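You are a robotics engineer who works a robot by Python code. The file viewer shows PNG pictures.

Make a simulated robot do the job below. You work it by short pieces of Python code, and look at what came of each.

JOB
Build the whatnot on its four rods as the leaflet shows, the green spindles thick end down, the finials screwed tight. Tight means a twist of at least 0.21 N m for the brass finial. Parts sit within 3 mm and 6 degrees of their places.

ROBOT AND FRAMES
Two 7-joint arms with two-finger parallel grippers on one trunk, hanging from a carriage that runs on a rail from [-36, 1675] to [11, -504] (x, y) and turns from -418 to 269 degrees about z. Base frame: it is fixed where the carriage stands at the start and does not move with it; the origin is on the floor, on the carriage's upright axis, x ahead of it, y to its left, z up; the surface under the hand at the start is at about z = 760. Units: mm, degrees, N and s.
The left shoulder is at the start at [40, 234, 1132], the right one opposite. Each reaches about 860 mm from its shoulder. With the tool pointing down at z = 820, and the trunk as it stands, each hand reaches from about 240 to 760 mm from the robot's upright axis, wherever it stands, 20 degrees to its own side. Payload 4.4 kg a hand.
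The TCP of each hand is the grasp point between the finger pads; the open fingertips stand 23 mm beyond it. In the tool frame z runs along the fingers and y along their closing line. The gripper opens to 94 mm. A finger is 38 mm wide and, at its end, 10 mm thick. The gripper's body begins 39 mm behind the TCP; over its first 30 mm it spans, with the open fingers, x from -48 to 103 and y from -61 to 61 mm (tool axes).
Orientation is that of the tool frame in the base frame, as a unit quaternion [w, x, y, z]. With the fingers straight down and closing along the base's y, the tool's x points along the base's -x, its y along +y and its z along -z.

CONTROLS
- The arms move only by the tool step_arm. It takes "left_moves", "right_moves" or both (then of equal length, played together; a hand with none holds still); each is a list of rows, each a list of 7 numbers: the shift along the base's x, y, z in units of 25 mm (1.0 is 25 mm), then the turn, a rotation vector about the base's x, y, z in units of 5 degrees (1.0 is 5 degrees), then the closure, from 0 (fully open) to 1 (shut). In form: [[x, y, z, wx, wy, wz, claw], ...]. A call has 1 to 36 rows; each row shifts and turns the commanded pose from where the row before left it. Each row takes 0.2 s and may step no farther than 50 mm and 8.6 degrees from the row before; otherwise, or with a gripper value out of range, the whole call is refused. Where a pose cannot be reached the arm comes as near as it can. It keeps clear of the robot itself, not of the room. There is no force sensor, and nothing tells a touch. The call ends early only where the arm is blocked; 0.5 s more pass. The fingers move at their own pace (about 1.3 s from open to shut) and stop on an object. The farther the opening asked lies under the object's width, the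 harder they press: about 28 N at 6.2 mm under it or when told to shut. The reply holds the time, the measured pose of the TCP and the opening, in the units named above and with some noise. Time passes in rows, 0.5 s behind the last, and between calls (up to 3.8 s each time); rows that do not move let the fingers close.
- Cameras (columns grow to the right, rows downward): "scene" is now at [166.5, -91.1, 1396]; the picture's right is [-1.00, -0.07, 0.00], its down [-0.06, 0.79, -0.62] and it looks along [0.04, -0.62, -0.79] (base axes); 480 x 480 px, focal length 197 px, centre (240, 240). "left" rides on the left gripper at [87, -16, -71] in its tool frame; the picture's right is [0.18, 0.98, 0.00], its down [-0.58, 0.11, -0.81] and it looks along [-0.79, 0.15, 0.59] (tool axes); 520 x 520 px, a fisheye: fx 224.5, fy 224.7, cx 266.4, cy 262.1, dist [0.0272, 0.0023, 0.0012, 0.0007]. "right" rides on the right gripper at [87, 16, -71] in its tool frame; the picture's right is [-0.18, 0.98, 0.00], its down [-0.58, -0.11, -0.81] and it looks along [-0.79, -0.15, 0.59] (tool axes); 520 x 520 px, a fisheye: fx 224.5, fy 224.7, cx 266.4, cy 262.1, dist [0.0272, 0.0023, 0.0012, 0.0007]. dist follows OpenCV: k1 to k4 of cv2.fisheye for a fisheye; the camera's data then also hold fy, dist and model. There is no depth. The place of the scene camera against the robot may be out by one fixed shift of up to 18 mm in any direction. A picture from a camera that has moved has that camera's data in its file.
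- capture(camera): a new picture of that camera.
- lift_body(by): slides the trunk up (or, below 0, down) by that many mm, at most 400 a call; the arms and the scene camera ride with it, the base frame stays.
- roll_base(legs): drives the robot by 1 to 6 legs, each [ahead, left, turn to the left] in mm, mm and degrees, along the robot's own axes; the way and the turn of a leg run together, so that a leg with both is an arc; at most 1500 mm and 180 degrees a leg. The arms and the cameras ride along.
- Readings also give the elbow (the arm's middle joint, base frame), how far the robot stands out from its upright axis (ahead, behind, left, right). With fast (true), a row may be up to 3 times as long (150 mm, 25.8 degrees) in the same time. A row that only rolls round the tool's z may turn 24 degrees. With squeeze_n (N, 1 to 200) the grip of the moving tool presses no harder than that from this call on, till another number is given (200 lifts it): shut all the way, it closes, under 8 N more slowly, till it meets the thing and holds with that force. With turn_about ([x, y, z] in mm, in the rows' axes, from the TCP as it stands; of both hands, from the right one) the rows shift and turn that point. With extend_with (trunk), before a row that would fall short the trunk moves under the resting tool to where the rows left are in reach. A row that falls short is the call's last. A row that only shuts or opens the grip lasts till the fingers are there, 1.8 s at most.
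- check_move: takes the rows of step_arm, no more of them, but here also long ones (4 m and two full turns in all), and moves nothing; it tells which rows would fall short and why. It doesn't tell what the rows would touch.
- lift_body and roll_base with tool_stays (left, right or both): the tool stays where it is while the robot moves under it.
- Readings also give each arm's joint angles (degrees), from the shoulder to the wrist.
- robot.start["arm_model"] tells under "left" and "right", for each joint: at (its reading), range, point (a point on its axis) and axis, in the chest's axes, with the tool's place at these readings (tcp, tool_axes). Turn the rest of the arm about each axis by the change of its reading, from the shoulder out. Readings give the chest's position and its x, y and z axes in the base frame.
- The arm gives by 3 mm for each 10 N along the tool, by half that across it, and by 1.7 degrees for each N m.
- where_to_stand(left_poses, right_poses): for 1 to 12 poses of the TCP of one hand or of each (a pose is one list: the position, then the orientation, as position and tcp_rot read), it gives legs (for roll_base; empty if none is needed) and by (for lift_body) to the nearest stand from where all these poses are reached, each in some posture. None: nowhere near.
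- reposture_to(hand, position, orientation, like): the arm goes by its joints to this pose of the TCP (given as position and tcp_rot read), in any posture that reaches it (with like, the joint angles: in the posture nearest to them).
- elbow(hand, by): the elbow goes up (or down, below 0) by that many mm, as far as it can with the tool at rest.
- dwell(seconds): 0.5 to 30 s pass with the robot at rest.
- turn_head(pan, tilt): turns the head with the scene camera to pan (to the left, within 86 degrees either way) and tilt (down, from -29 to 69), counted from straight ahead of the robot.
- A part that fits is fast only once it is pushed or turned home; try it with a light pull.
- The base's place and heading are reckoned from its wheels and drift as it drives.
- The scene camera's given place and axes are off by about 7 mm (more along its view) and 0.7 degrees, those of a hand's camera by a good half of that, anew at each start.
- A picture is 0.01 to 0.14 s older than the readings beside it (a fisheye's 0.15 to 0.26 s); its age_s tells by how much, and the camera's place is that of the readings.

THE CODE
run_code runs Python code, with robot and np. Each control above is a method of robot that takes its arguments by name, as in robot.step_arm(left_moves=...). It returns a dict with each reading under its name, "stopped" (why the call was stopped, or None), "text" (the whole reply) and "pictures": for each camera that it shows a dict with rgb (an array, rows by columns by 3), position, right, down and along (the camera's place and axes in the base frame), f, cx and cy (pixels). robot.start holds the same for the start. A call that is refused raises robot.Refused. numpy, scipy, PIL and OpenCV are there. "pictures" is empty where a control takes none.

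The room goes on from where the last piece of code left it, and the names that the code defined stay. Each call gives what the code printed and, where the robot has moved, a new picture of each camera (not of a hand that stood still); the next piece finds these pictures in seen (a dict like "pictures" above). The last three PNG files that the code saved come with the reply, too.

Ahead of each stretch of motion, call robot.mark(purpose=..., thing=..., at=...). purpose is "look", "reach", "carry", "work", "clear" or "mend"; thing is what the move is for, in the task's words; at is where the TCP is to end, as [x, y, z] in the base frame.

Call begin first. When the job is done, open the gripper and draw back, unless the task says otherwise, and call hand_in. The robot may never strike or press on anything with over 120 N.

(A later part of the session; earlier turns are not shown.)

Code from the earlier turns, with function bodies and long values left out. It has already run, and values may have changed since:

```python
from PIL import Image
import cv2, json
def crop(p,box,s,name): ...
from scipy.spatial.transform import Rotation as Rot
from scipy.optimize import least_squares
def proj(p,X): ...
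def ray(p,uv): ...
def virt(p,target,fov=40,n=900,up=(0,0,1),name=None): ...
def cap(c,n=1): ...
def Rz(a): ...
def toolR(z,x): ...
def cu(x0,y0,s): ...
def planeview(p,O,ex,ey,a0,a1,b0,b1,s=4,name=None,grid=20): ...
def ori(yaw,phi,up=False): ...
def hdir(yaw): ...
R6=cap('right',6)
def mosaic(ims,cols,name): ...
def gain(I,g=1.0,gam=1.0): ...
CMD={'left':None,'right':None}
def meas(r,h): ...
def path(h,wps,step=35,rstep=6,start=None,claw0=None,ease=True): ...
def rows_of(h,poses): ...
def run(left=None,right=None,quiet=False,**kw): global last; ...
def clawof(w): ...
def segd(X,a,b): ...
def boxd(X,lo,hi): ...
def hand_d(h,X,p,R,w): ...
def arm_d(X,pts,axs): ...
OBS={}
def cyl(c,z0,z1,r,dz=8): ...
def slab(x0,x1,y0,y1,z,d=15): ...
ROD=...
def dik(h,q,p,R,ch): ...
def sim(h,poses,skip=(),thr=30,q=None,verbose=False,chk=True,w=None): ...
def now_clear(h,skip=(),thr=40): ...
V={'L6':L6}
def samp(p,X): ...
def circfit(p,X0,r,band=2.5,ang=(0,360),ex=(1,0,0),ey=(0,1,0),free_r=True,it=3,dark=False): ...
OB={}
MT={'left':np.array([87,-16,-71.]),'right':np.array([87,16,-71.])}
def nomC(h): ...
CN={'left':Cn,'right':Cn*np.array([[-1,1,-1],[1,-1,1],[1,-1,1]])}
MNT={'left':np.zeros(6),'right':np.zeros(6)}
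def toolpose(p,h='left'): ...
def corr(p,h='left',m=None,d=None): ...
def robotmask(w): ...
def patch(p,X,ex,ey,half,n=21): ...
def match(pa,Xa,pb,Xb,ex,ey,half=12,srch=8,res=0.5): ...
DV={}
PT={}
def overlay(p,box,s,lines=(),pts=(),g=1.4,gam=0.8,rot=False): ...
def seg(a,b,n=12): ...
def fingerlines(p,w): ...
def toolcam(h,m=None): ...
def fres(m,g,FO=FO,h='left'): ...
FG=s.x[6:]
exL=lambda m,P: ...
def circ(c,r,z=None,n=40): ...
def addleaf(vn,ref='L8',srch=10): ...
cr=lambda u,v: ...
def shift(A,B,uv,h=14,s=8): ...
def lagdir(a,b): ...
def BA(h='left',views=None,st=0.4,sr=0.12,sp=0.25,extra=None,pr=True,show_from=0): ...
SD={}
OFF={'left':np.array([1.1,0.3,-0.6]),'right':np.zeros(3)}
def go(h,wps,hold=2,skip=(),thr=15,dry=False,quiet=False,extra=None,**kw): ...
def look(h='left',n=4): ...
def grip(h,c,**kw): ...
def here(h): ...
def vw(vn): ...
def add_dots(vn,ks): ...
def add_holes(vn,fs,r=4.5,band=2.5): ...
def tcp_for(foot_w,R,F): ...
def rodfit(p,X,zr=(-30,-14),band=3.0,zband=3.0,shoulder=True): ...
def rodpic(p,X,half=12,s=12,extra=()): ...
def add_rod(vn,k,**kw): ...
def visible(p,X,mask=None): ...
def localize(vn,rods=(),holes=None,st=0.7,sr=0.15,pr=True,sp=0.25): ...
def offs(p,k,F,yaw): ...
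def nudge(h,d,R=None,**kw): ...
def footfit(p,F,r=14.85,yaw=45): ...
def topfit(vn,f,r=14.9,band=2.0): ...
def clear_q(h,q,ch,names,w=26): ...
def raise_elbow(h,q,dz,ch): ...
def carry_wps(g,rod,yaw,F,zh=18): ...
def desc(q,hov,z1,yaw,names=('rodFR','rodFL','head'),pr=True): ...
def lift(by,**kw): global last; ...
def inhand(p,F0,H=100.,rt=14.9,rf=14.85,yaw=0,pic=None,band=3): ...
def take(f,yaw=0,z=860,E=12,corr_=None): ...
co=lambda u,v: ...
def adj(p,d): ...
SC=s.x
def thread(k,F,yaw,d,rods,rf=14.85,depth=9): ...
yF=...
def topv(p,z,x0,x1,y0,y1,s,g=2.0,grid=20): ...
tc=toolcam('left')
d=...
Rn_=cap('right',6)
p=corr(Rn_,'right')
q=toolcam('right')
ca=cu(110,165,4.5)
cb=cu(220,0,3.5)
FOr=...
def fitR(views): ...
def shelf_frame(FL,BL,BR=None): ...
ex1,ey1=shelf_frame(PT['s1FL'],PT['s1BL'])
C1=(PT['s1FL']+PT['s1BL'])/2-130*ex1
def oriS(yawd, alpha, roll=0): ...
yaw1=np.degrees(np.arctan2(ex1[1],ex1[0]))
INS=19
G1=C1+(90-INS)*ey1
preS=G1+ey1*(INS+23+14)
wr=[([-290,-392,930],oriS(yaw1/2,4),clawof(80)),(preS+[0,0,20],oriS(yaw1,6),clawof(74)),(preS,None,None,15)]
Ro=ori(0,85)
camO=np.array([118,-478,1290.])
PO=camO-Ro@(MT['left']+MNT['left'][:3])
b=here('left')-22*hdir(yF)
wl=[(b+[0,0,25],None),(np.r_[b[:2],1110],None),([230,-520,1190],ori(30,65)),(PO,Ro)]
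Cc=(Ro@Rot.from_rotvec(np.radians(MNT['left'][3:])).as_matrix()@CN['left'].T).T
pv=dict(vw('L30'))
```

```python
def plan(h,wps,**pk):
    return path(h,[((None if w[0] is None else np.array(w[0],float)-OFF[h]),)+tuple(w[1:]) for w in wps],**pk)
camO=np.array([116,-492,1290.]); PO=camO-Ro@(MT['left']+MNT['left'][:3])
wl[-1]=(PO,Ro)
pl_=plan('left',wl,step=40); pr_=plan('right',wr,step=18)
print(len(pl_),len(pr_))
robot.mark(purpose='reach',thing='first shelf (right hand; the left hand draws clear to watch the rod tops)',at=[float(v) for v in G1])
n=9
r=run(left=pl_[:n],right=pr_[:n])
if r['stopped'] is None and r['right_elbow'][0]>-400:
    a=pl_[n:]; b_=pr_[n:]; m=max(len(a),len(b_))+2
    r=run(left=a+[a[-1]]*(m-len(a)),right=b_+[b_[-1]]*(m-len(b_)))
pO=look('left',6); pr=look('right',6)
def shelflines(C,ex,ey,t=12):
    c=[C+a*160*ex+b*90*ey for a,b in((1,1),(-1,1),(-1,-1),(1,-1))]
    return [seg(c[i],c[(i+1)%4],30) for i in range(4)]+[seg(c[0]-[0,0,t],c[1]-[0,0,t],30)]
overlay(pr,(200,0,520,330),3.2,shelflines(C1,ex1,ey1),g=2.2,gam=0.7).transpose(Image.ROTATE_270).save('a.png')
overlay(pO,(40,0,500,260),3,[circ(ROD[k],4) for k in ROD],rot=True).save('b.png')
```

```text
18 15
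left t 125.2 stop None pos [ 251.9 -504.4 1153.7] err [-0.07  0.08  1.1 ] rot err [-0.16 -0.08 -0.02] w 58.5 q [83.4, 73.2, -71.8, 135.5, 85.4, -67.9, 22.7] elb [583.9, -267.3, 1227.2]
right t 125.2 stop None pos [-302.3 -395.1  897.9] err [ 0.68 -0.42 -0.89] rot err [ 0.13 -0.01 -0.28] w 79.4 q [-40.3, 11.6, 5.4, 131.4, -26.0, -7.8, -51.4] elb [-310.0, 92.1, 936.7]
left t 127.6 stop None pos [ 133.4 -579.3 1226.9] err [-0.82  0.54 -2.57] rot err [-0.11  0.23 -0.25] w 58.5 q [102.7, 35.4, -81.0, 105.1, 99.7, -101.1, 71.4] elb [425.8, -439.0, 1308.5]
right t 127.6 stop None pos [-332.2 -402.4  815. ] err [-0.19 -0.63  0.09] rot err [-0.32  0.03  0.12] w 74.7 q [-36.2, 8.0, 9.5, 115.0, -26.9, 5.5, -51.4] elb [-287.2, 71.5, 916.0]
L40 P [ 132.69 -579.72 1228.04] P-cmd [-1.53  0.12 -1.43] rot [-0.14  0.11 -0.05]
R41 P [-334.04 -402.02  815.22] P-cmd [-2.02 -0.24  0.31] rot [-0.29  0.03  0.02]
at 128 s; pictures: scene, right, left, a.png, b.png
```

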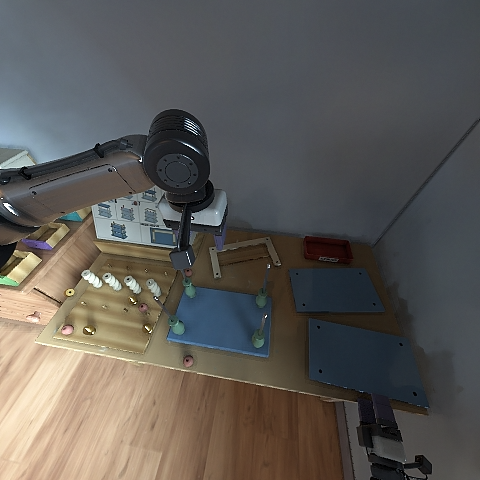

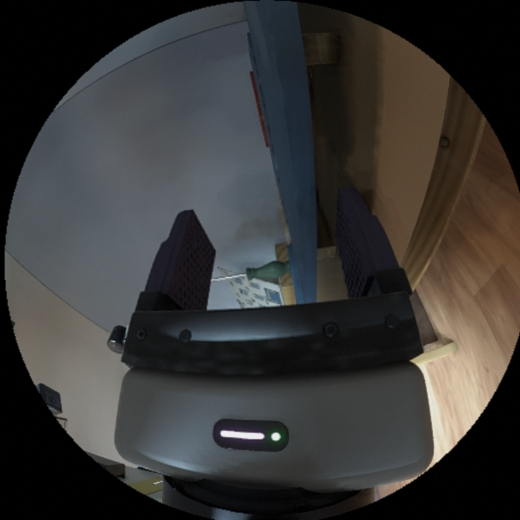

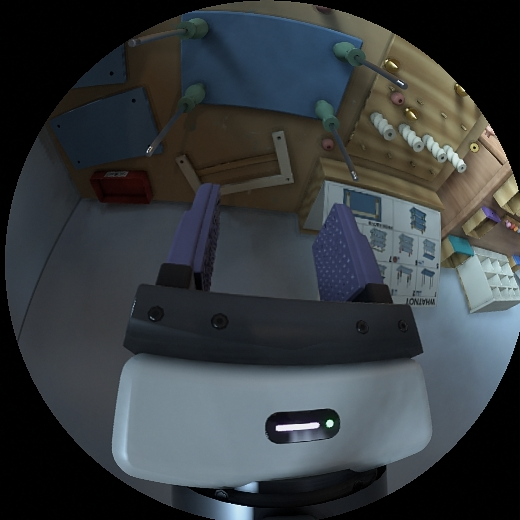

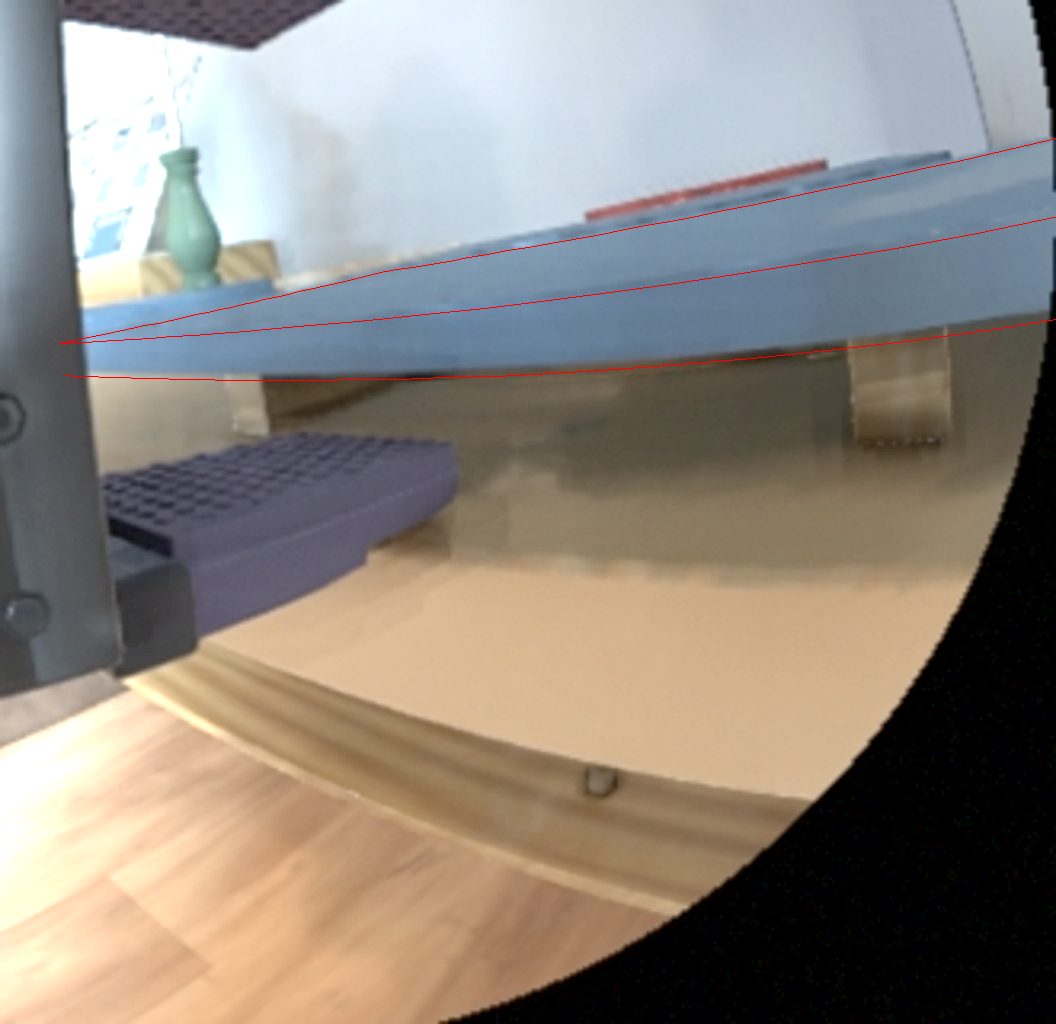

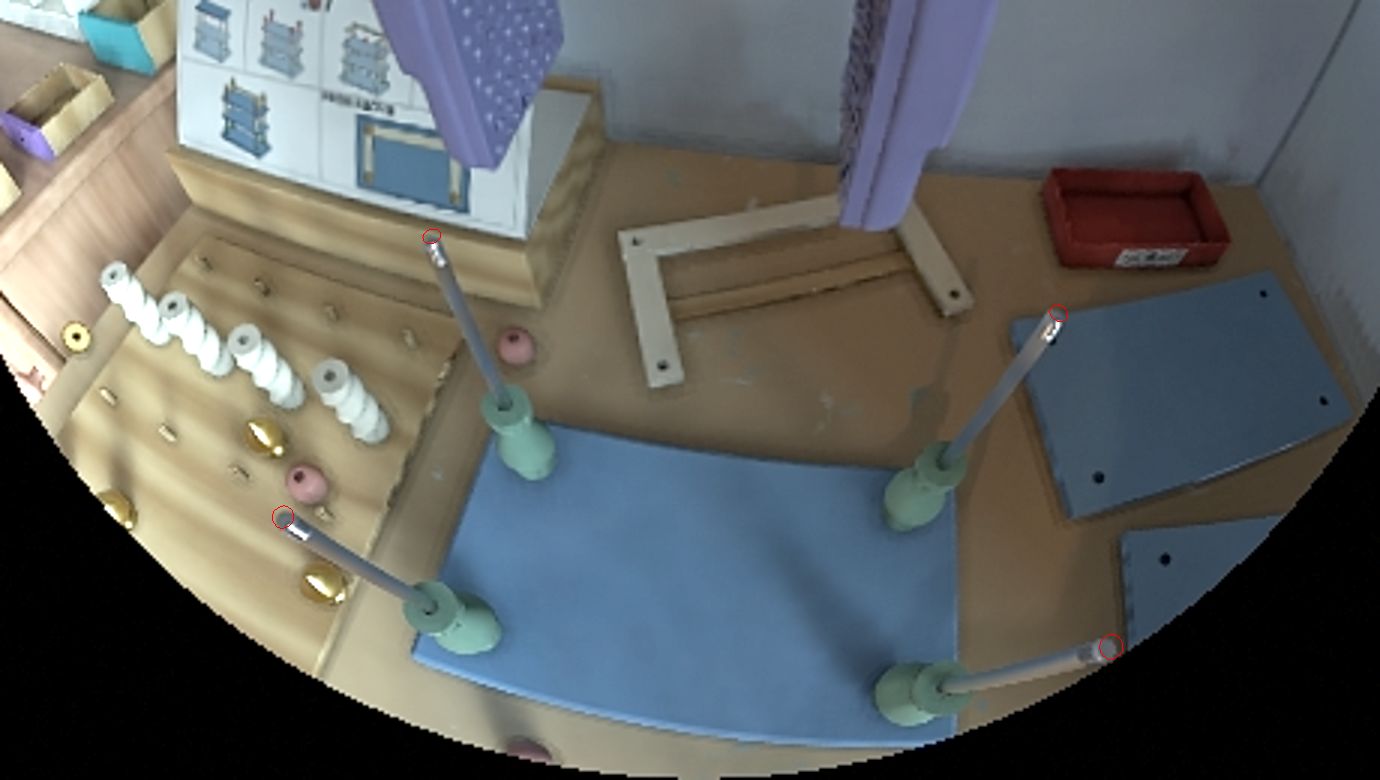

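```python
pr_=plan('right',[(G1+[1,0,0.3],None)],step=14)
PO2=here('left')+[-8,17,0]
pl_=plan('left',[(PO2,None)],step=5)
m=max(len(pl_),len(pr_))+2
r=run(left=pl_+[pl_[-1]]*(m-len(pl_)),right=pr_+[pr_[-1]]*(m-len(pr_)))
pO=look('left',8); pr=look('right',4)
overlay(pr,(200,0,520,330),3.2,shelflines(C1,ex1,ey1),g=2.2,gam=0.7).transpose(Image.ROTATE_270).save('a.png')
RM=np.zeros((520,520),'u1'); cv2.circle(RM,(266,262),252,1,-1); cv2.fillPoly(RM,[np.array([[100,282],[155,262],[195,180],[225,180],[215,290],[312,295],[308,240],[335,198],[356,203],[395,290],[430,290],[450,520],[100,520]])],0)
vn=pO['name']; p,ims=localize(vn,['FR','BR','FL','BL']); mosaic(ims,4,'b.png')
```

```text
left t 129.2 stop None pos [ 126.2 -561.3 1228.9] err [-0.02  1.54 -0.57] rot err [-0.11  0.23 -0.25] w 58.5 q [102.9, 35.3, -80.5, 108.2, 100.6, -101.2, 74.7] elb [424.4, -442.7, 1307.7]
right t 129.2 stop None pos [-333.2 -457.9  815.7] err [-0.09 -0.17  0.49] rot err [-0.32  0.03  0.12] w 74.7 q [-28.0, 11.2, 6.4, 111.2, -26.7, 0.3, -50.5] elb [-309.2, 23.8, 897.8]
L42 P [ 126.61 -562.71 1228.56] P-cmd [ 0.38  0.13 -0.91] rot [-0.13  0.03 -0.04]
R43 P [-335.81 -457.66  817.42] P-cmd [-2.71  0.08  2.21] rot [-0.3  -0.02  0.19]
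L42 d [ 0.49  1.08  1.05 -0.39  0.16 -0.14] {'s2BL': [0.0, 0.1], 's2FL': [-0.2, 0.2], 's2BR': [0.4, -0.0], 's2FR': [-0.0, 0.0], 's1BL': [-0.4, 0.2], 'rodFR': [1.6, -0.2], 'rodBR': [-0.7, 0.1], 'rodFL': [1.5, -0.2], 'rodBL': [-1.2, 0.1]}
at 129 s; pictures: scene, right, left, a.png, b.png
```

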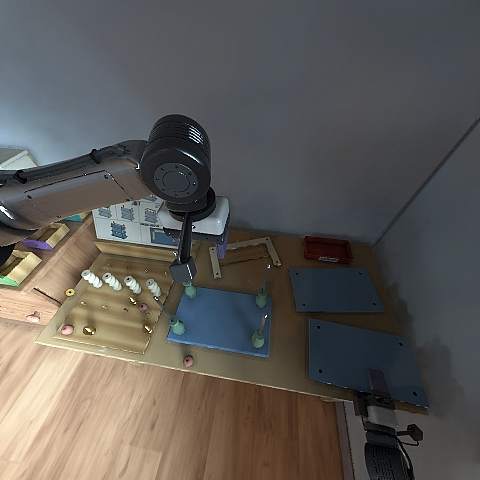

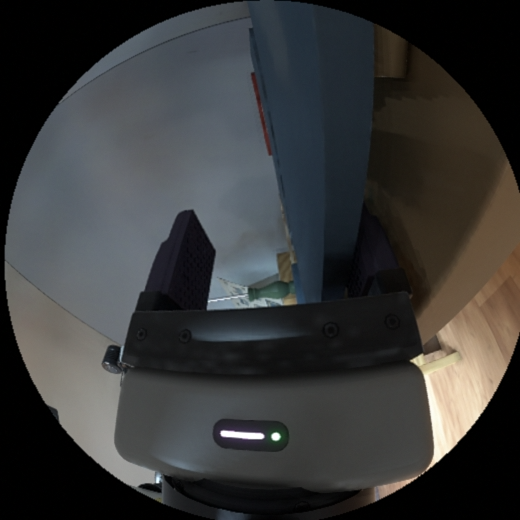

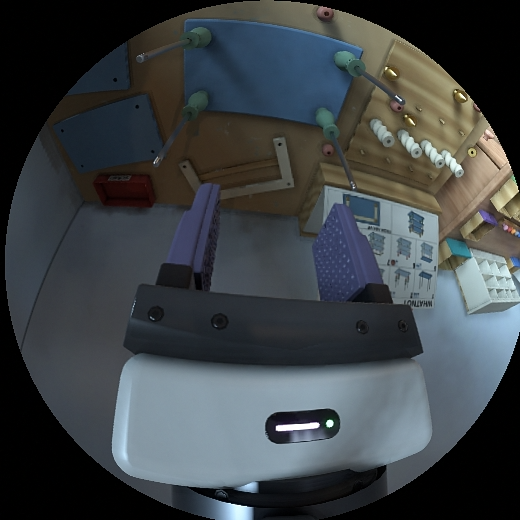

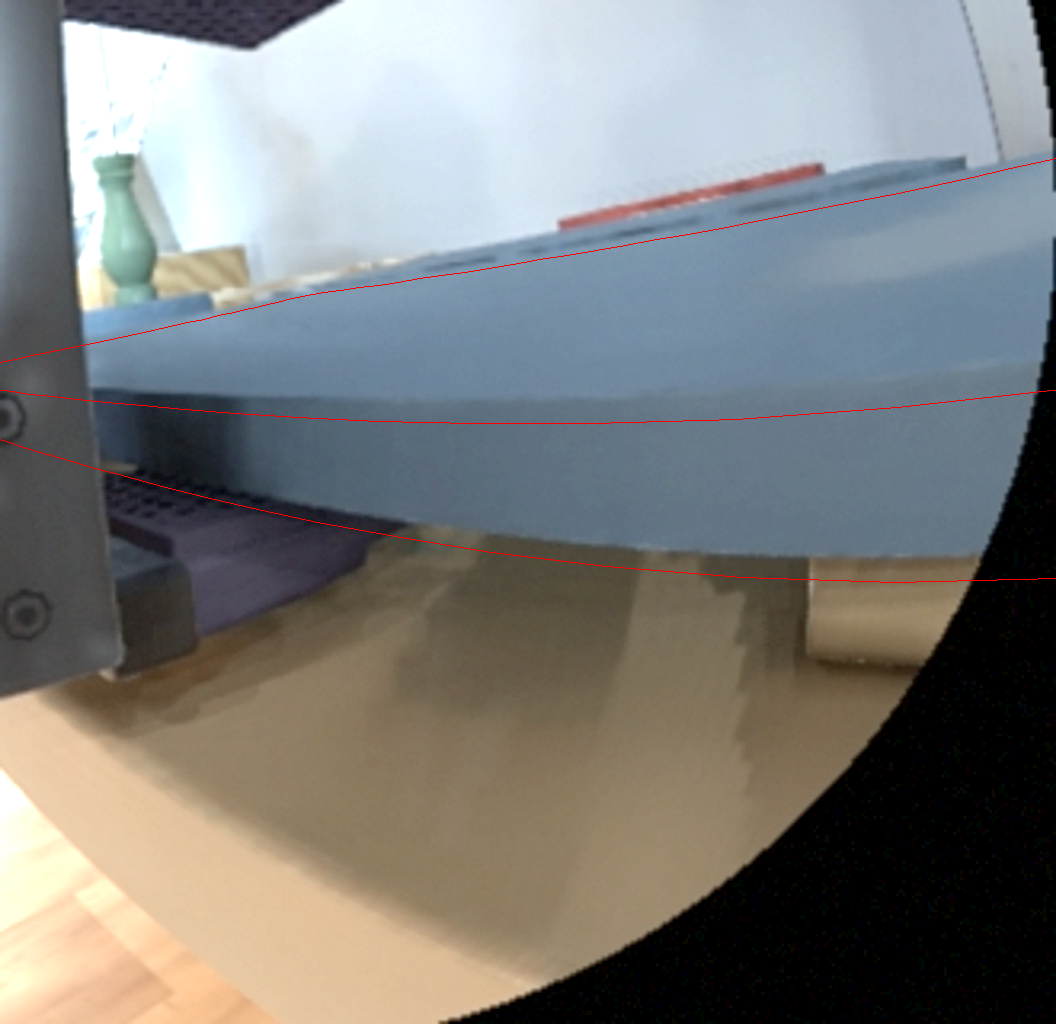

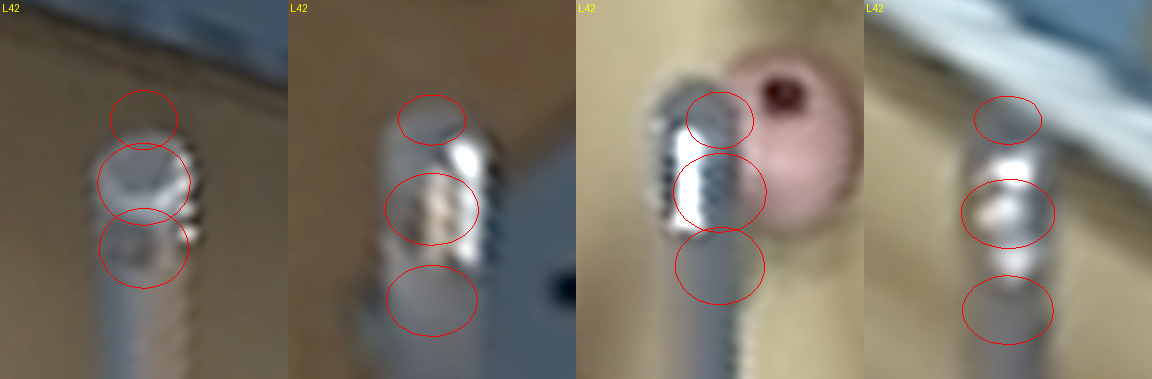

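```python
for k in ROD: OB.pop((vn,'rod'+k),None)
DV.pop(vn)
p=vw(vn)
for f in ['rh1','rh2','rh3','w1','w2','w3']:
    X,rr,e=circfit(p,PT[f],4.7,band=3.5,dark=True); print(f,X-PT[f],rr,e)
    if e<0.5: OB[(vn,f)]=proj(p,X)
p,_=localize(vn)
mosaic([rodpic(p,ROD[k],half=10,s=18) for k in ['FR','BR','FL','BL']],4,'a.png')
```

```text
rh1 [0.56 3.51 0.  ] 4.099202476512385 0.3336739361800254
rh2 [1.13 4.44 0.  ] 4.18356927114826 0.5006238006435226
rh3 [2.02 4.92 0.  ] 3.9749559266682297 0.46169173098357097
w1 [-0.45  2.68  0.  ] 4.377933880245043 0.37284932017098843
w2 [-1.62  2.31  0.  ] 4.420445030393285 0.42525274603145574
w3 [-2.07  2.03  0.  ] 3.9304616084481676 0.4014240362059259
L42 d [-0.39 -0.17  2.52 -0.18  0.07 -0.04] {'s2BL': [-0.0, 0.0], 's2FL': [-0.1, 0.0], 's2BR': [0.2, -0.1], 's2FR': [-0.1, -0.1], 's1BL': [-0.2, -0.0], 'rh1': [-0.0, 0.1], 'rh3': [0.1, 0.3], 'w1': [-0.2, 0.1], 'w2': [0.2, 0.0], 'w3': [0.2, -0.0]}
at 129 s; pictures: a.png
```

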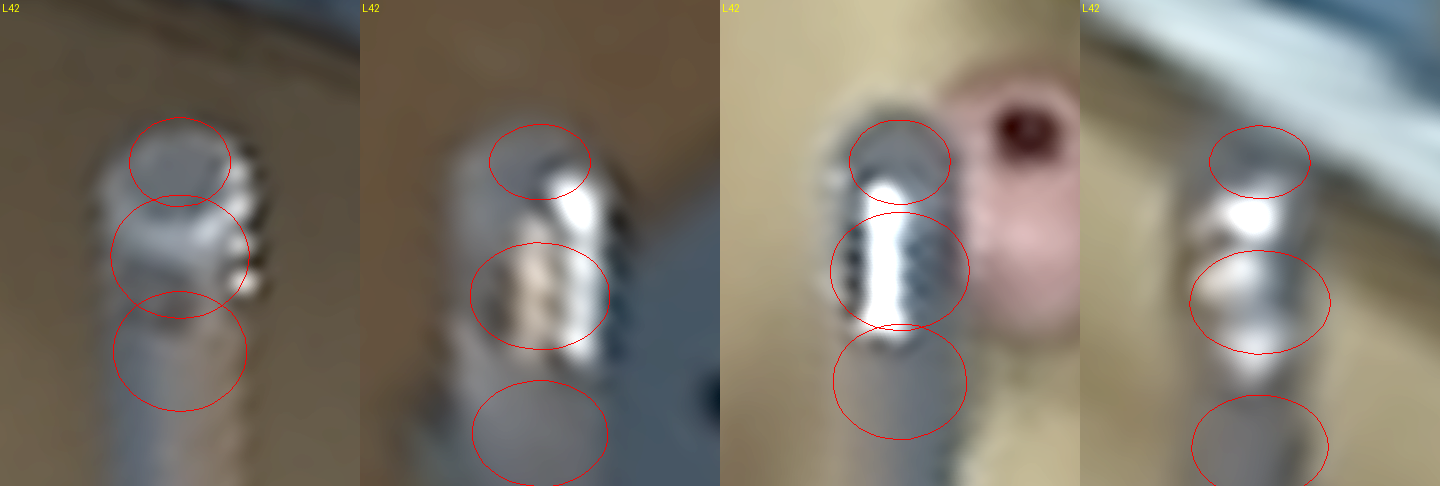

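```python
def rodclick(p,k,dx,dy):
    X=ROD[k]; a=X-p['position']; a/=np.linalg.norm(a); r_=np.cross(a,[0,0,1]); r_/=np.linalg.norm(r_); u=np.cross(r_,a)
    OB[(p['name'],'rod'+k)]=proj(p,X+dx*r_+dy*u)
for k,(dx,dy) in {'FR':(-0.2,-0.45),'BR':(-0.45,-0.2),'FL':(-0.45,0.3),'BL':(-0.55,-0.3)}.items(): rodclick(p,k,dx,dy)
BA(extra=exL,st=0.9,sr=0.15,show_from=22)
for k in ROD: ROD[k]=PT['rod'+k].copy(); print(k,ROD[k],SD['rod'+k])
print([round(float(np.linalg.norm(ROD[a][:2]-ROD[b][:2])),2) for a,b in (('FL','FR'),('BL','BR'),('FL','BL'),('FR','BR'),('FL','BR'),('FR','BL'))],np.hypot(260,130))
r=grip('right',1.0)
robot.mark(purpose='carry',thing='first shelf',at=[120,-439,907])
r=go('right',[(here('right')+[0,4,45],oriS(yaw1,-1))],step=12,rstep=2)
pr=look('right',4); Sx=cap('scene',4)
overlay(pr,(200,0,520,330),3.2,[],g=2.2,gam=0.7).transpose(Image.ROTATE_270).save('a.png')
crop(Sx,(260,260,460,460),5,'b.png')
```

```text
mount [-5.04 -3.28  2.44 -0.48  0.04 -0.08] +- [0.2  0.16 0.18 0.07 0.08 0.06]
L38 5 [ 0.25 -1.84  0.47 -0.   -0.12  0.02] rms 0.05 []
L42 14 [-0.74 -0.15  2.5  -0.15  0.02 -0.03] rms 0.1 []
FR [  -9.04 -512.74 1063.8 ] [0.5  0.47 0.47]
BR [  -6.04 -642.52 1064.2 ] [0.46 0.58 0.44]
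FL [ 251.25 -506.7  1065.21] [0.38 0.35 0.39]
BL [ 253.82 -637.05 1064.6 ] [0.32 0.45 0.36]
[260.36, 259.92, 130.38, 129.81, 290.94, 290.77] 290.68883707497264
right t 131.5 stop None pos [-333.7 -456.9  816. ] err [-0.59  0.83  0.79] rot err [0.32 0.02 0.12] w 11.8 q [-28.2, 11.9, 6.0, 111.7, -26.5, -0.9, -50.1] elb [-311.0, 22.0, 895.0]
right t 133.0 stop None pos [-332.  -454.3  860.5] err [ 1.11 -0.57  0.29] rot err [ 0.03 -0.02  0.04] w 11.8 q [-29.1, 9.2, 9.0, 116.5, -27.1, 3.4, -50.5] elb [-298.7, 32.6, 899.1]
R44 P [-333.62 -454.15  861.47] P-cmd [-0.52 -0.42  1.27] rot [-0.11 -0.07  0.16]
at 133 s; pictures: scene, right, a.png, b.png
```

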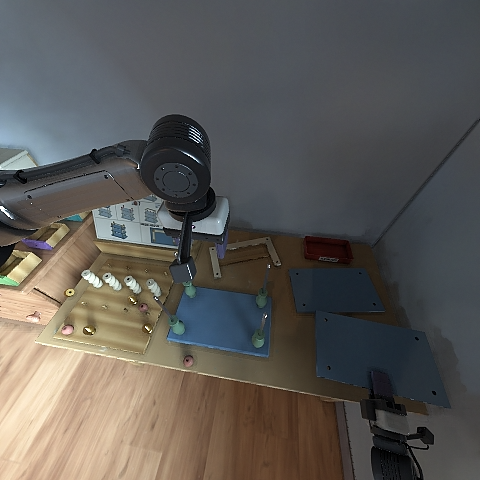

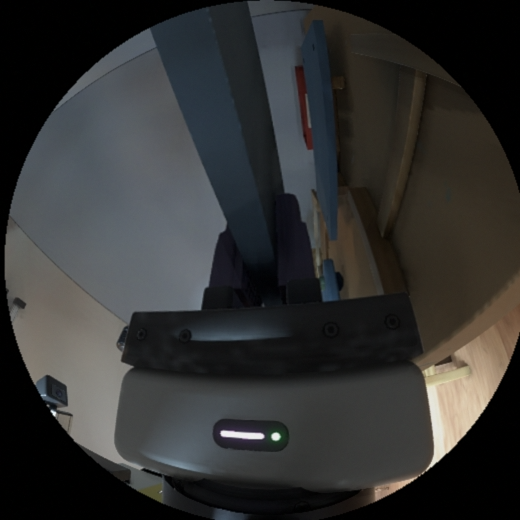

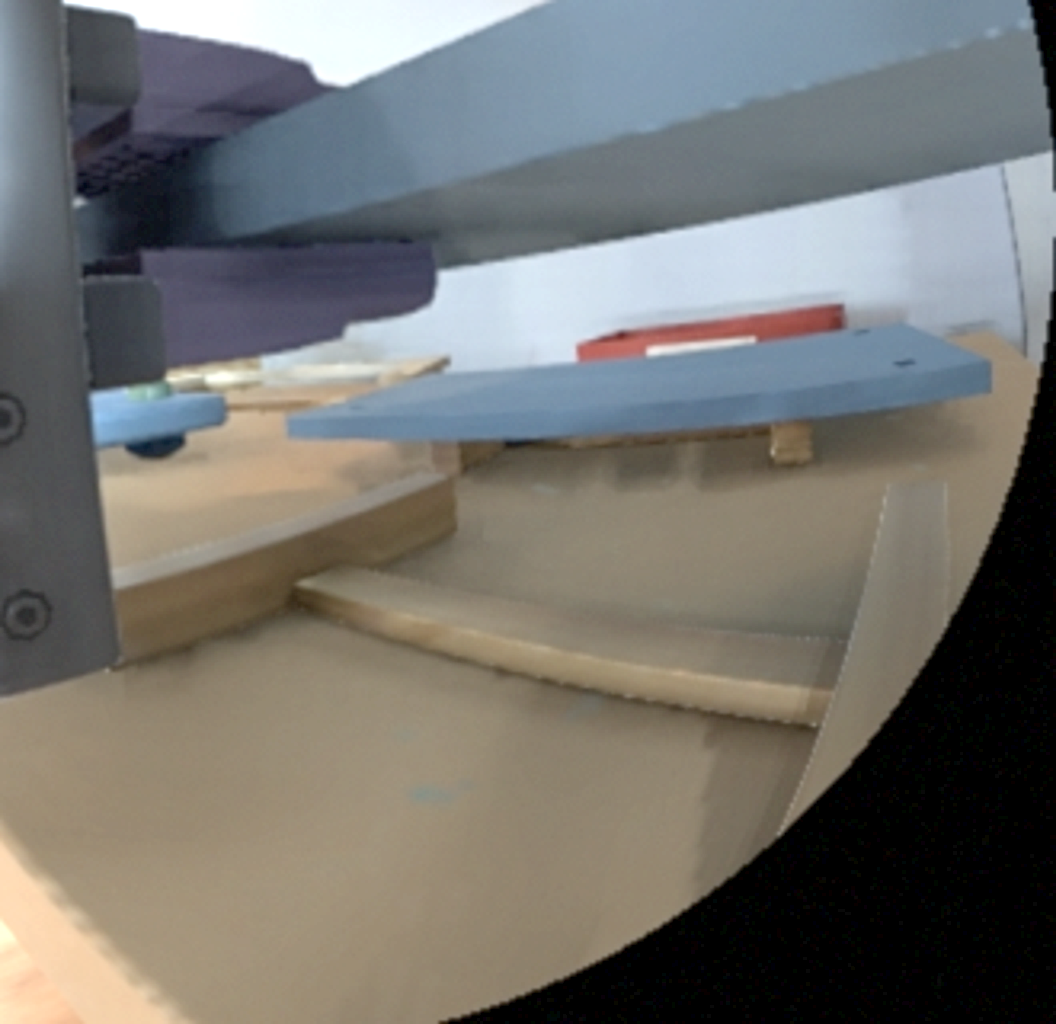

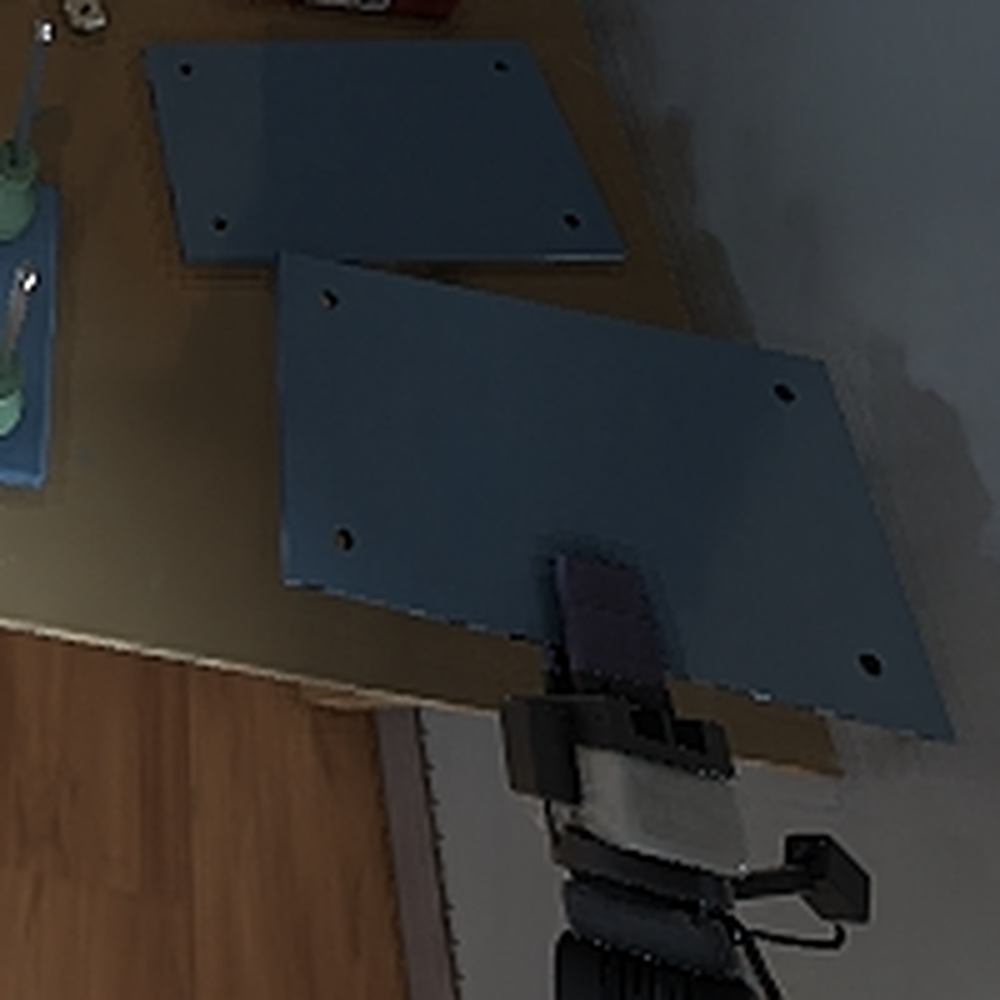

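```python
HL={'FL':np.array([130,65,0.]),'FR':np.array([-130,65,0.]),'BL':np.array([130,-65,0.]),'BR':np.array([-130,-65,0.])}
def pnp(obs,C0,R0,prior=None):
    def f(x):
        R=Rot.from_rotvec(np.radians(x[3:])).as_matrix()@R0
        e=[(proj(p,C0+x[:3]+R@X)-np.array(uv))/sg for p,X,uv,sg in obs]
        if prior is not None: e.append(x/np.array(prior))
        return np.concatenate(e)
    s=least_squares(f,np.zeros(6)); R=Rot.from_rotvec(np.radians(s.x[3:])).as_matrix()@R0
    return C0+s.x[:3],R,s.fun,np.sqrt(np.diag(np.linalg.pinv(s.jac.T@s.jac)))
Sc=adj(Sx,SC); cs=cu(260,260,5)
print('check',proj(Sc,PT['s2FL'])-cs(220,223),proj(Sc,PT['s2FR'])-cs(572,220),proj(Sc,ROD['FR'])-cs(29,274))
C,Rs,e,sd=pnp([(Sc,HL[k],cs(*uv),0.3) for k,uv in {'FL':(344,540),'FR':(870,664),'BL':(329,298),'BR':(784,392)}.items()],pr['P']+[0,-71,6],Rz(yaw1))
print(C-pr['P'],np.degrees(Rot.from_matrix(Rs).as_rotvec()),e,sd)
RC=np.mean([ROD[k] for k in ROD],0); v=ROD['FL']+ROD['BL']-ROD['FR']-ROD['BR']; u=ROD['FL']+ROD['FR']-ROD['BL']-ROD['BR']
yawR=np.degrees(np.arctan2(v[1],v[0]))*0.8+np.degrees(np.arctan2(-u[0],u[1]))*0.2; print(RC,yawR)
overlay(pr,(200,0,520,330),3.2,[seg(C+Rs@np.array([160,90,z]),C+Rs@np.array([-160,90,z]),40) for z in (0,-12)]+[seg(C+Rs@np.array([160,-90,-12]),C+Rs@np.array([-160,-90,-12]),40)],g=2.2,gam=0.7).transpose(Image.ROTATE_270).save('a.png')
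OBS.pop('shelf1')
Tt=RC+Rz(yawR)@np.array([0,71,0.]); Tt[2]=1093
Rt=oriS(yawR,-1)
w=[([-310,-525,985],None),([-255,-570,1085],None),([-190,-572,1104],oriS(0,-1)),([-50,-555,1104],None),([70,-515,1100],Rt),(Tt,Rt,None,20)]
go('right',w+[(Tt-[0,0,186],None)],dry=True,step=30)
```

```text
check [-0.28  0.  ] [-0.98  0.07] [-0.21 -0.6 ]
[ -1.84 -71.59  15.27] [-1.02 -0.52 -1.93] [-0.26  0.04  0.12  0.01  0.33  0.01 -0.17 -0.07] [1.61 0.86 3.13 0.65 0.58 0.18]
[ 122.5  -574.75 1064.45] 1.2594009105555761
rows 32 ik err 0.0 q end [  2.  -9. -55.  93. -86. -54. -14.] elbow [-147. -153.  869.] close: [((-1.0, 16), ('body', 'rodFR')), ((9.1, 15), ('box', 'rodFR')), ((23.4, 17), ('finger', 'rodFR'))]
every row is in reach
at 133 s; pictures: scene, a.png
```

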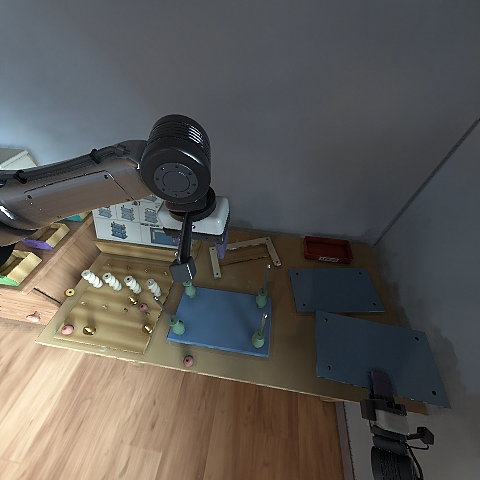

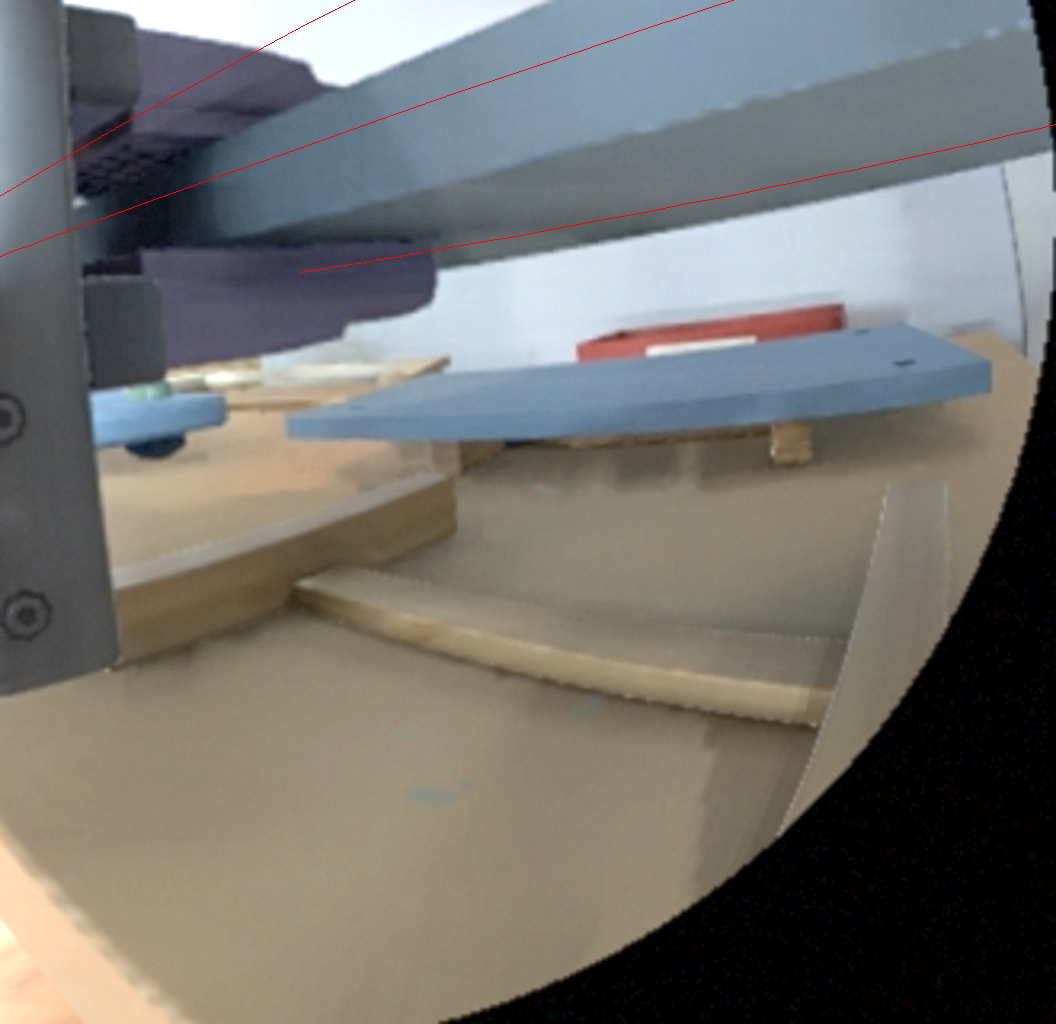

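```python
w=[([-312,-525,990],None),([-265,-575,1090],None),([-195,-578,1128],oriS(0,-1)),([-60,-545,1132],None),([50,-505,1128],Rt),([105,-503,1108],None,None,20),(Tt,Rt,None,15)]
go('right',w,dry=True,step=30)
r=go('right',w[:3],step=28,hold=0)
if r['stopped'] is None and r['right_gripper_width']>9:
    go('right',w[3:],dry=True,step=28)
```

```text
rows 28 ik err 0.0 q end [ 10. -17. -57. 113. -67. -65. -48.] elbow [-101. -201.  891.] close: [((14.5, 17), ('body', 'rodFR'))]
every row is in reach
right t 136.3 stop None pos [-194.6 -577.4 1127.6] err [-0.53 -0.12  0.19] rot err [-0.13  0.24 -0.08] w 11.8 q [14.0, 17.2, -19.3, 137.5, -16.8, -61.1, -60.9] elb [-333.4, -236.6, 892.5]
rows 17 ik err 0.0 q end [ 10. -17. -56. 113. -67. -64. -48.] elbow [ -98. -198.  891.] close: [((15.0, 5), ('body', 'rodFR'))]
every row is in reach
at 136 s; pictures: scene, right
```

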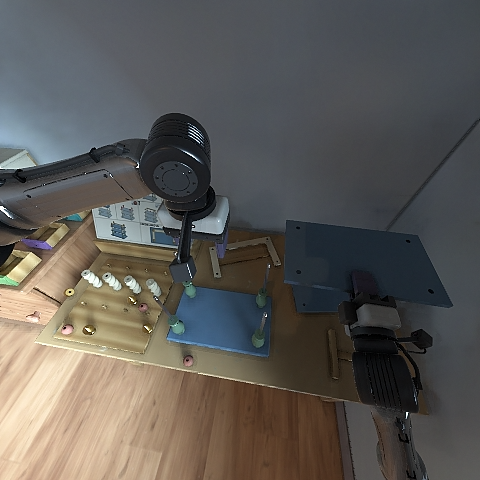

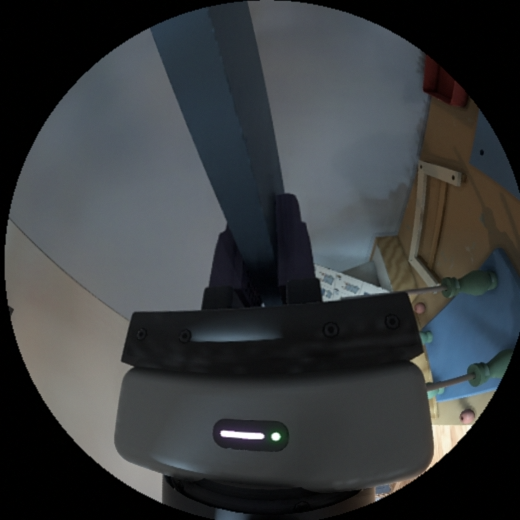

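```python
r=go('right',w[3:],step=28,hold=3)
vO=vn
def shelfpose(C0,R0,rh=5.2,keys=('FL','FR','BL','BR'),pic='a.png',band=4,HLs=None,Lc=None):
    HLs=HL if HLs is None else HLs
    L=cap('left',6) if Lc is None else Lc; p=dict(vw(vO)); p['rgb']=L['rgb']
    print('left cam moved',L['position']-V[vO]['position'],[shift(V[vO],L,uv)[0] for uv in ((420,222),(480,250))])
    for it in range(2):
        obs=[]
        for k in keys:
            X,rr,e=circfit(p,C0+R0@HLs[k],rh,band=band if it==0 else 2.5,dark=True,ex=R0[:,0],ey=R0[:,1]); obs.append((p,HLs[k],proj(p,X),0.15))
            if it: print(k,round(rr,2),round(e,2),end='; ')
        C0,R0,res,sd=pnp(obs,C0,R0)
    print('\nC',C0,'rot',np.degrees(Rot.from_matrix(R0).as_rotvec()),'res',np.abs(res).max().round(2)*0.15,'sd',sd)
    for k in keys: print(k,C0+R0@HLs[k]-ROD[k])
    mosaic([overlay(p,(u-16,v-16,u+16,v+16),10,[(C0+R0@HLs[k])+(circ([0,0,0],rh)@R0.T)],g=1.8) for k in keys for u,v in [proj(p,C0+R0@HLs[k])]],4,pic)
    return C0,R0
pr=look('right',2)
L=cap('left',6); p=dict(vw(vO)); p['rgb']=L['rgb']
C0=pr['P']+Rz(yawR)@np.array([0,-71,6.]); R0_=Rz(yawR)
overlay(p,(40,0,500,260),3,[circ(C0+R0_@HL[k],5.2) for k in HL],rot=True).save('b.png')
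```

```text
right t 139.9 stop None pos [ 121.4 -503.2 1092.9] err [-0.47 -0.15  0.49] rot err [ 0.03  0.01 -0.12] w 11.8 q [24.7, -9.2, -66.4, 113.5, -59.6, -81.6, -39.5] elb [-148.0, -283.7, 906.6]
R45 P [ 120.75 -501.87 1096.67] P-cmd [-1.12  1.17  4.27] rot [-0.05 -0.25 -0.01]
at 140 s; pictures: scene, right, b.png
```

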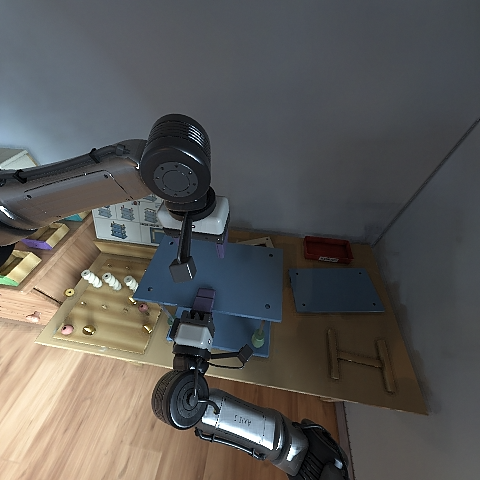

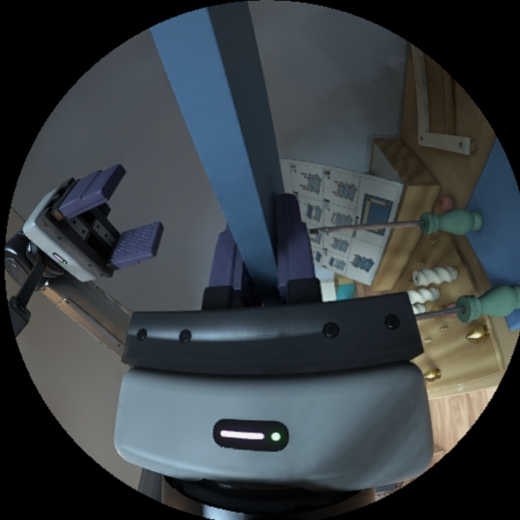

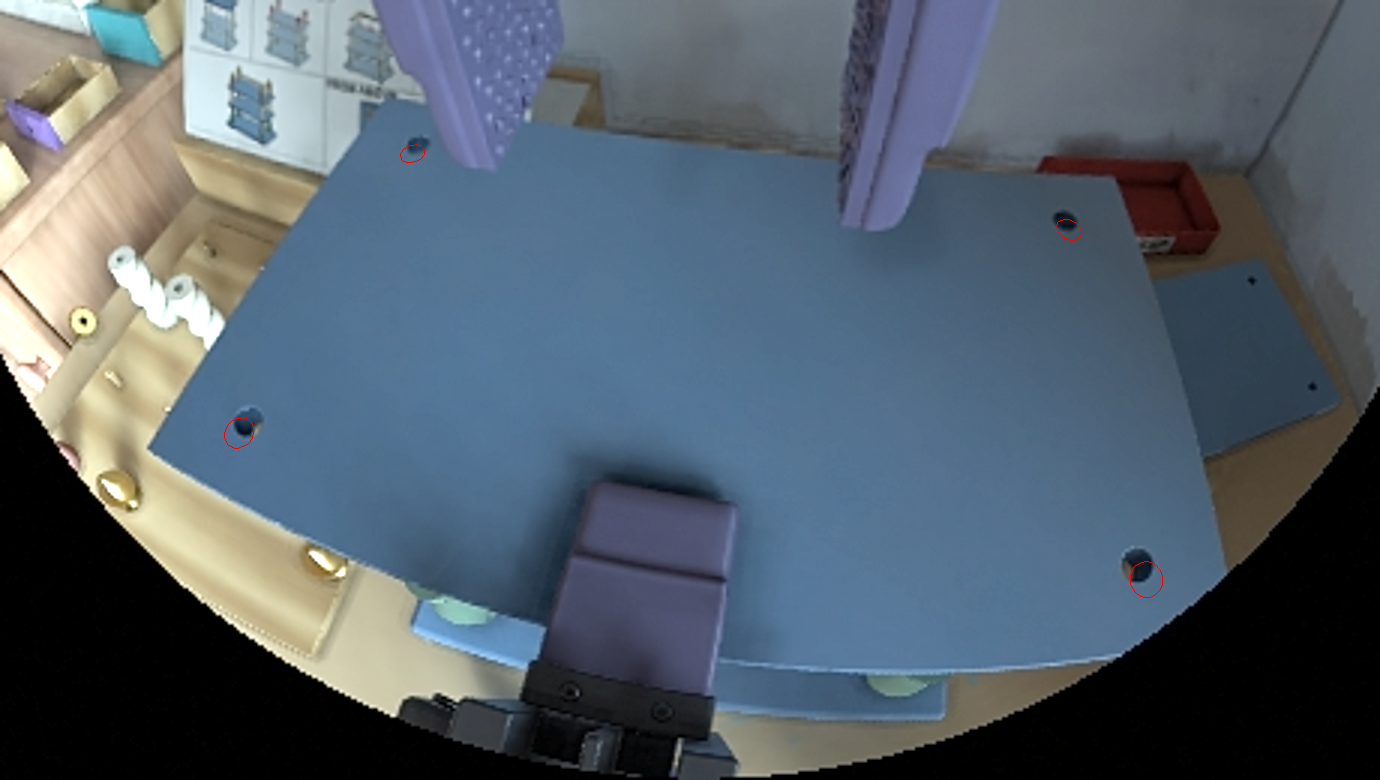

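```python
cb_=lambda u,v:[500-u/3-0.5,260-v/3-0.5]
clk={'FL':(248,421),'BL':(416,147),'BR':(1064,220),'FR':(1137,565)}
C0,R0_,res,sd=pnp([(p,HL[k],cb_(*uv),0.3) for k,uv in clk.items()],C0,R0_); print(C0,np.degrees(Rot.from_matrix(R0_).as_rotvec()),res*0.3)
def holefit(p,X0,R0,r,srch=2.0):
    # matched filter: strongest edge energy along a circle of fixed radius
    a=np.linspace(0,2*np.pi,48,endpoint=False); U=np.cos(a)[:,None]*R0[:,0]+np.sin(a)[:,None]*R0[:,1]
    g=np.arange(-srch,srch+.01,0.1); best=[]
    half=r+srch+2; t=np.arange(-half,half+.01,0.1)
    I=samp(p,X0+t[None,:,None]*R0[:,0]+t[:,None,None]*R0[:,1]); I=cv2.GaussianBlur(I,(0,0),2.5)
    gx=np.gradient(I,axis=1); gy=np.gradient(I,axis=0); S=np.zeros((len(g),len(g)))
    for an in a:
        G=np.sqrt(np.linalg.norm(gx*np.cos(an)+gy*np.sin(an),axis=-1))
        i0=int(round((half+r*np.cos(an)-srch)/0.1)); j0=int(round((half+r*np.sin(an)-srch)/0.1)); S+=G[j0:j0+len(g),i0:i0+len(g)]
    j,i=np.unravel_index(S.argmax(),S.shape); return X0+g[i]*R0[:,0]+g[j]*R0[:,1],S.max()
for rr in (4.6,4.8,5.0,5.2,5.4,5.6): print(rr,[round(holefit(p,C0+R0_@HL[k],R0_,rr)[1],1) for k in HL])
def shelfpose(C0,R0,rh=5.0,keys=('FL','FR','BL','BR'),pic='a.png',srch=2.5,HLs=None,Lc=None,prior=None):
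    HLs=HL if HLs is None else HLs
    L=cap('left',6) if Lc is None else Lc; p=dict(vw(vO)); p['rgb']=L['rgb']
    print('left cam moved',L['position']-V[vO]['position'],[shift(V[vO],L,uv)[0] for uv in ((420,222),(485,215))])
    for it in range(2):
        obs=[(p,HLs[k],proj(p,holefit(p,C0+R0@HLs[k],R0,rh,srch if it==0 else 1.0)[0]),0.15) for k in keys]
        C0,R0,res,sd=pnp(obs,C0,R0,prior)
    print('C',C0,'rot',np.degrees(Rot.from_matrix(R0).as_rotvec()),'res px',(np.abs(res[:2*len(keys)]).max()*0.15).round(2),'sd',sd)
    for k in HLs: print(k,C0+R0@HLs[k]-ROD[k])
    mosaic([overlay(p,(u-14,v-14,u+14,v+14),12,[(C0+R0@HLs[k])+(circ([0,0,0],rh)@R0.T)],g=1.8) for k in keys for u,v in [proj(p,C0+R0@HLs[k])]],4,pic)
    return C0,R0
Cs,Rs=shelfpose(C0,R0_,Lc=L)
```

```text
[ 123.85 -577.87 1101.33] [-0.68  0.33  1.15] [ 0.08 -0.07 -0.18  0.05  0.12  0.07 -0.02 -0.05]
4.6 [np.float64(99.4), np.float64(109.3), np.float64(77.7), np.float64(80.1)]
4.8 [np.float64(98.8), np.float64(123.0), np.float64(78.6), np.float64(81.8)]
5.0 [np.float64(101.6), np.float64(127.9), np.float64(78.2), np.float64(81.7)]
5.2 [np.float64(99.1), np.float64(122.5), np.float64(76.9), np.float64(79.7)]
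5.4 [np.float64(92.2), np.float64(106.4), np.float64(74.2), np.float64(76.1)]
5.6 [np.float64(84.4), np.float64(96.4), np.float64(70.5), np.float64(71.4)]
left cam moved [ 0.2 -0.  -0.1] [array([0. , 0.2]), array([0. , 0.2])]
C [ 122.75 -577.81 1101.25] rot [-1.01 -0.16  1.23] res px 0.17 sd [0.18 0.09 0.13 0.11 0.12 0.05]
FL [ 0.08 -3.35 35.23]
FR [ 0.42 -2.88 35.97]
BL [ 0.29 -2.94 38.15]
BR [ 0.21 -3.05 37.86]
at 140 s; pictures: a.png
```

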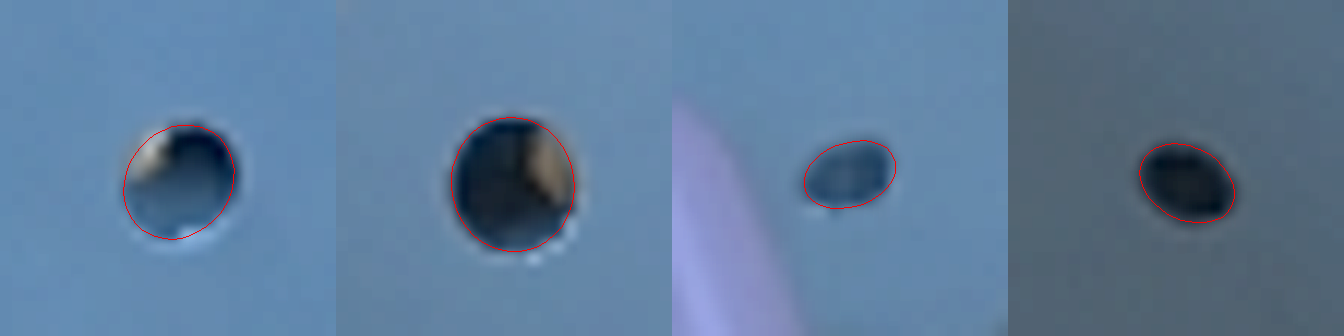

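```python
def fixshelf(h,Cs,Rs,ztop,gain_=1.0,rotg=1.0,step=8,hold=3,tilt=True):
    Rg=Rz(yawR); rv=Rot.from_matrix(Rg@Rs.T).as_rotvec()*rotg
    if not tilt: rv[:2]=0
    dR=Rot.from_rotvec(rv).as_matrix()
    Cg=np.array([Cs[0]+(RC[0]-Cs[0])*gain_,Cs[1]+(RC[1]-Cs[1])*gain_,ztop])
    P=here(h); newP=Cg+dR@(P-Cs)
    go(h,[(newP,dR@CMD[h][1])],step=step,hold=hold); return Cg,dR@Rs
Cg,Rg=fixshelf('right',Cs,Rs,RC[2]+12+6)
Cs,Rs=shelfpose(Cg,Rg)
```

```text
right t 141.4 stop None pos [ 120.6 -500.8 1076.6] err [-0.96 -0.94  1.69] rot err [-0.01 -0.07  0.08] w 11.8 q [23.3, -8.3, -67.0, 112.9, -60.0, -81.2, -38.1] elb [-148.6, -279.4, 902.1]
left cam moved [ 0.2 -0.   0. ] [array([0. , 0.2]), array([0. , 0.2])]
C [ 122.21 -575.45 1082.94] rot [0.04 0.18 1.2 ] res px 0.06 sd [0.19 0.1  0.14 0.12 0.13 0.05]
FL [-0.43 -1.04 17.36]
FR [-0.09 -0.45 19.6 ]
BL [-0.28 -0.66 17.89]
BR [-0.36 -0.64 19.11]
at 141 s; pictures: scene, right, a.png
```

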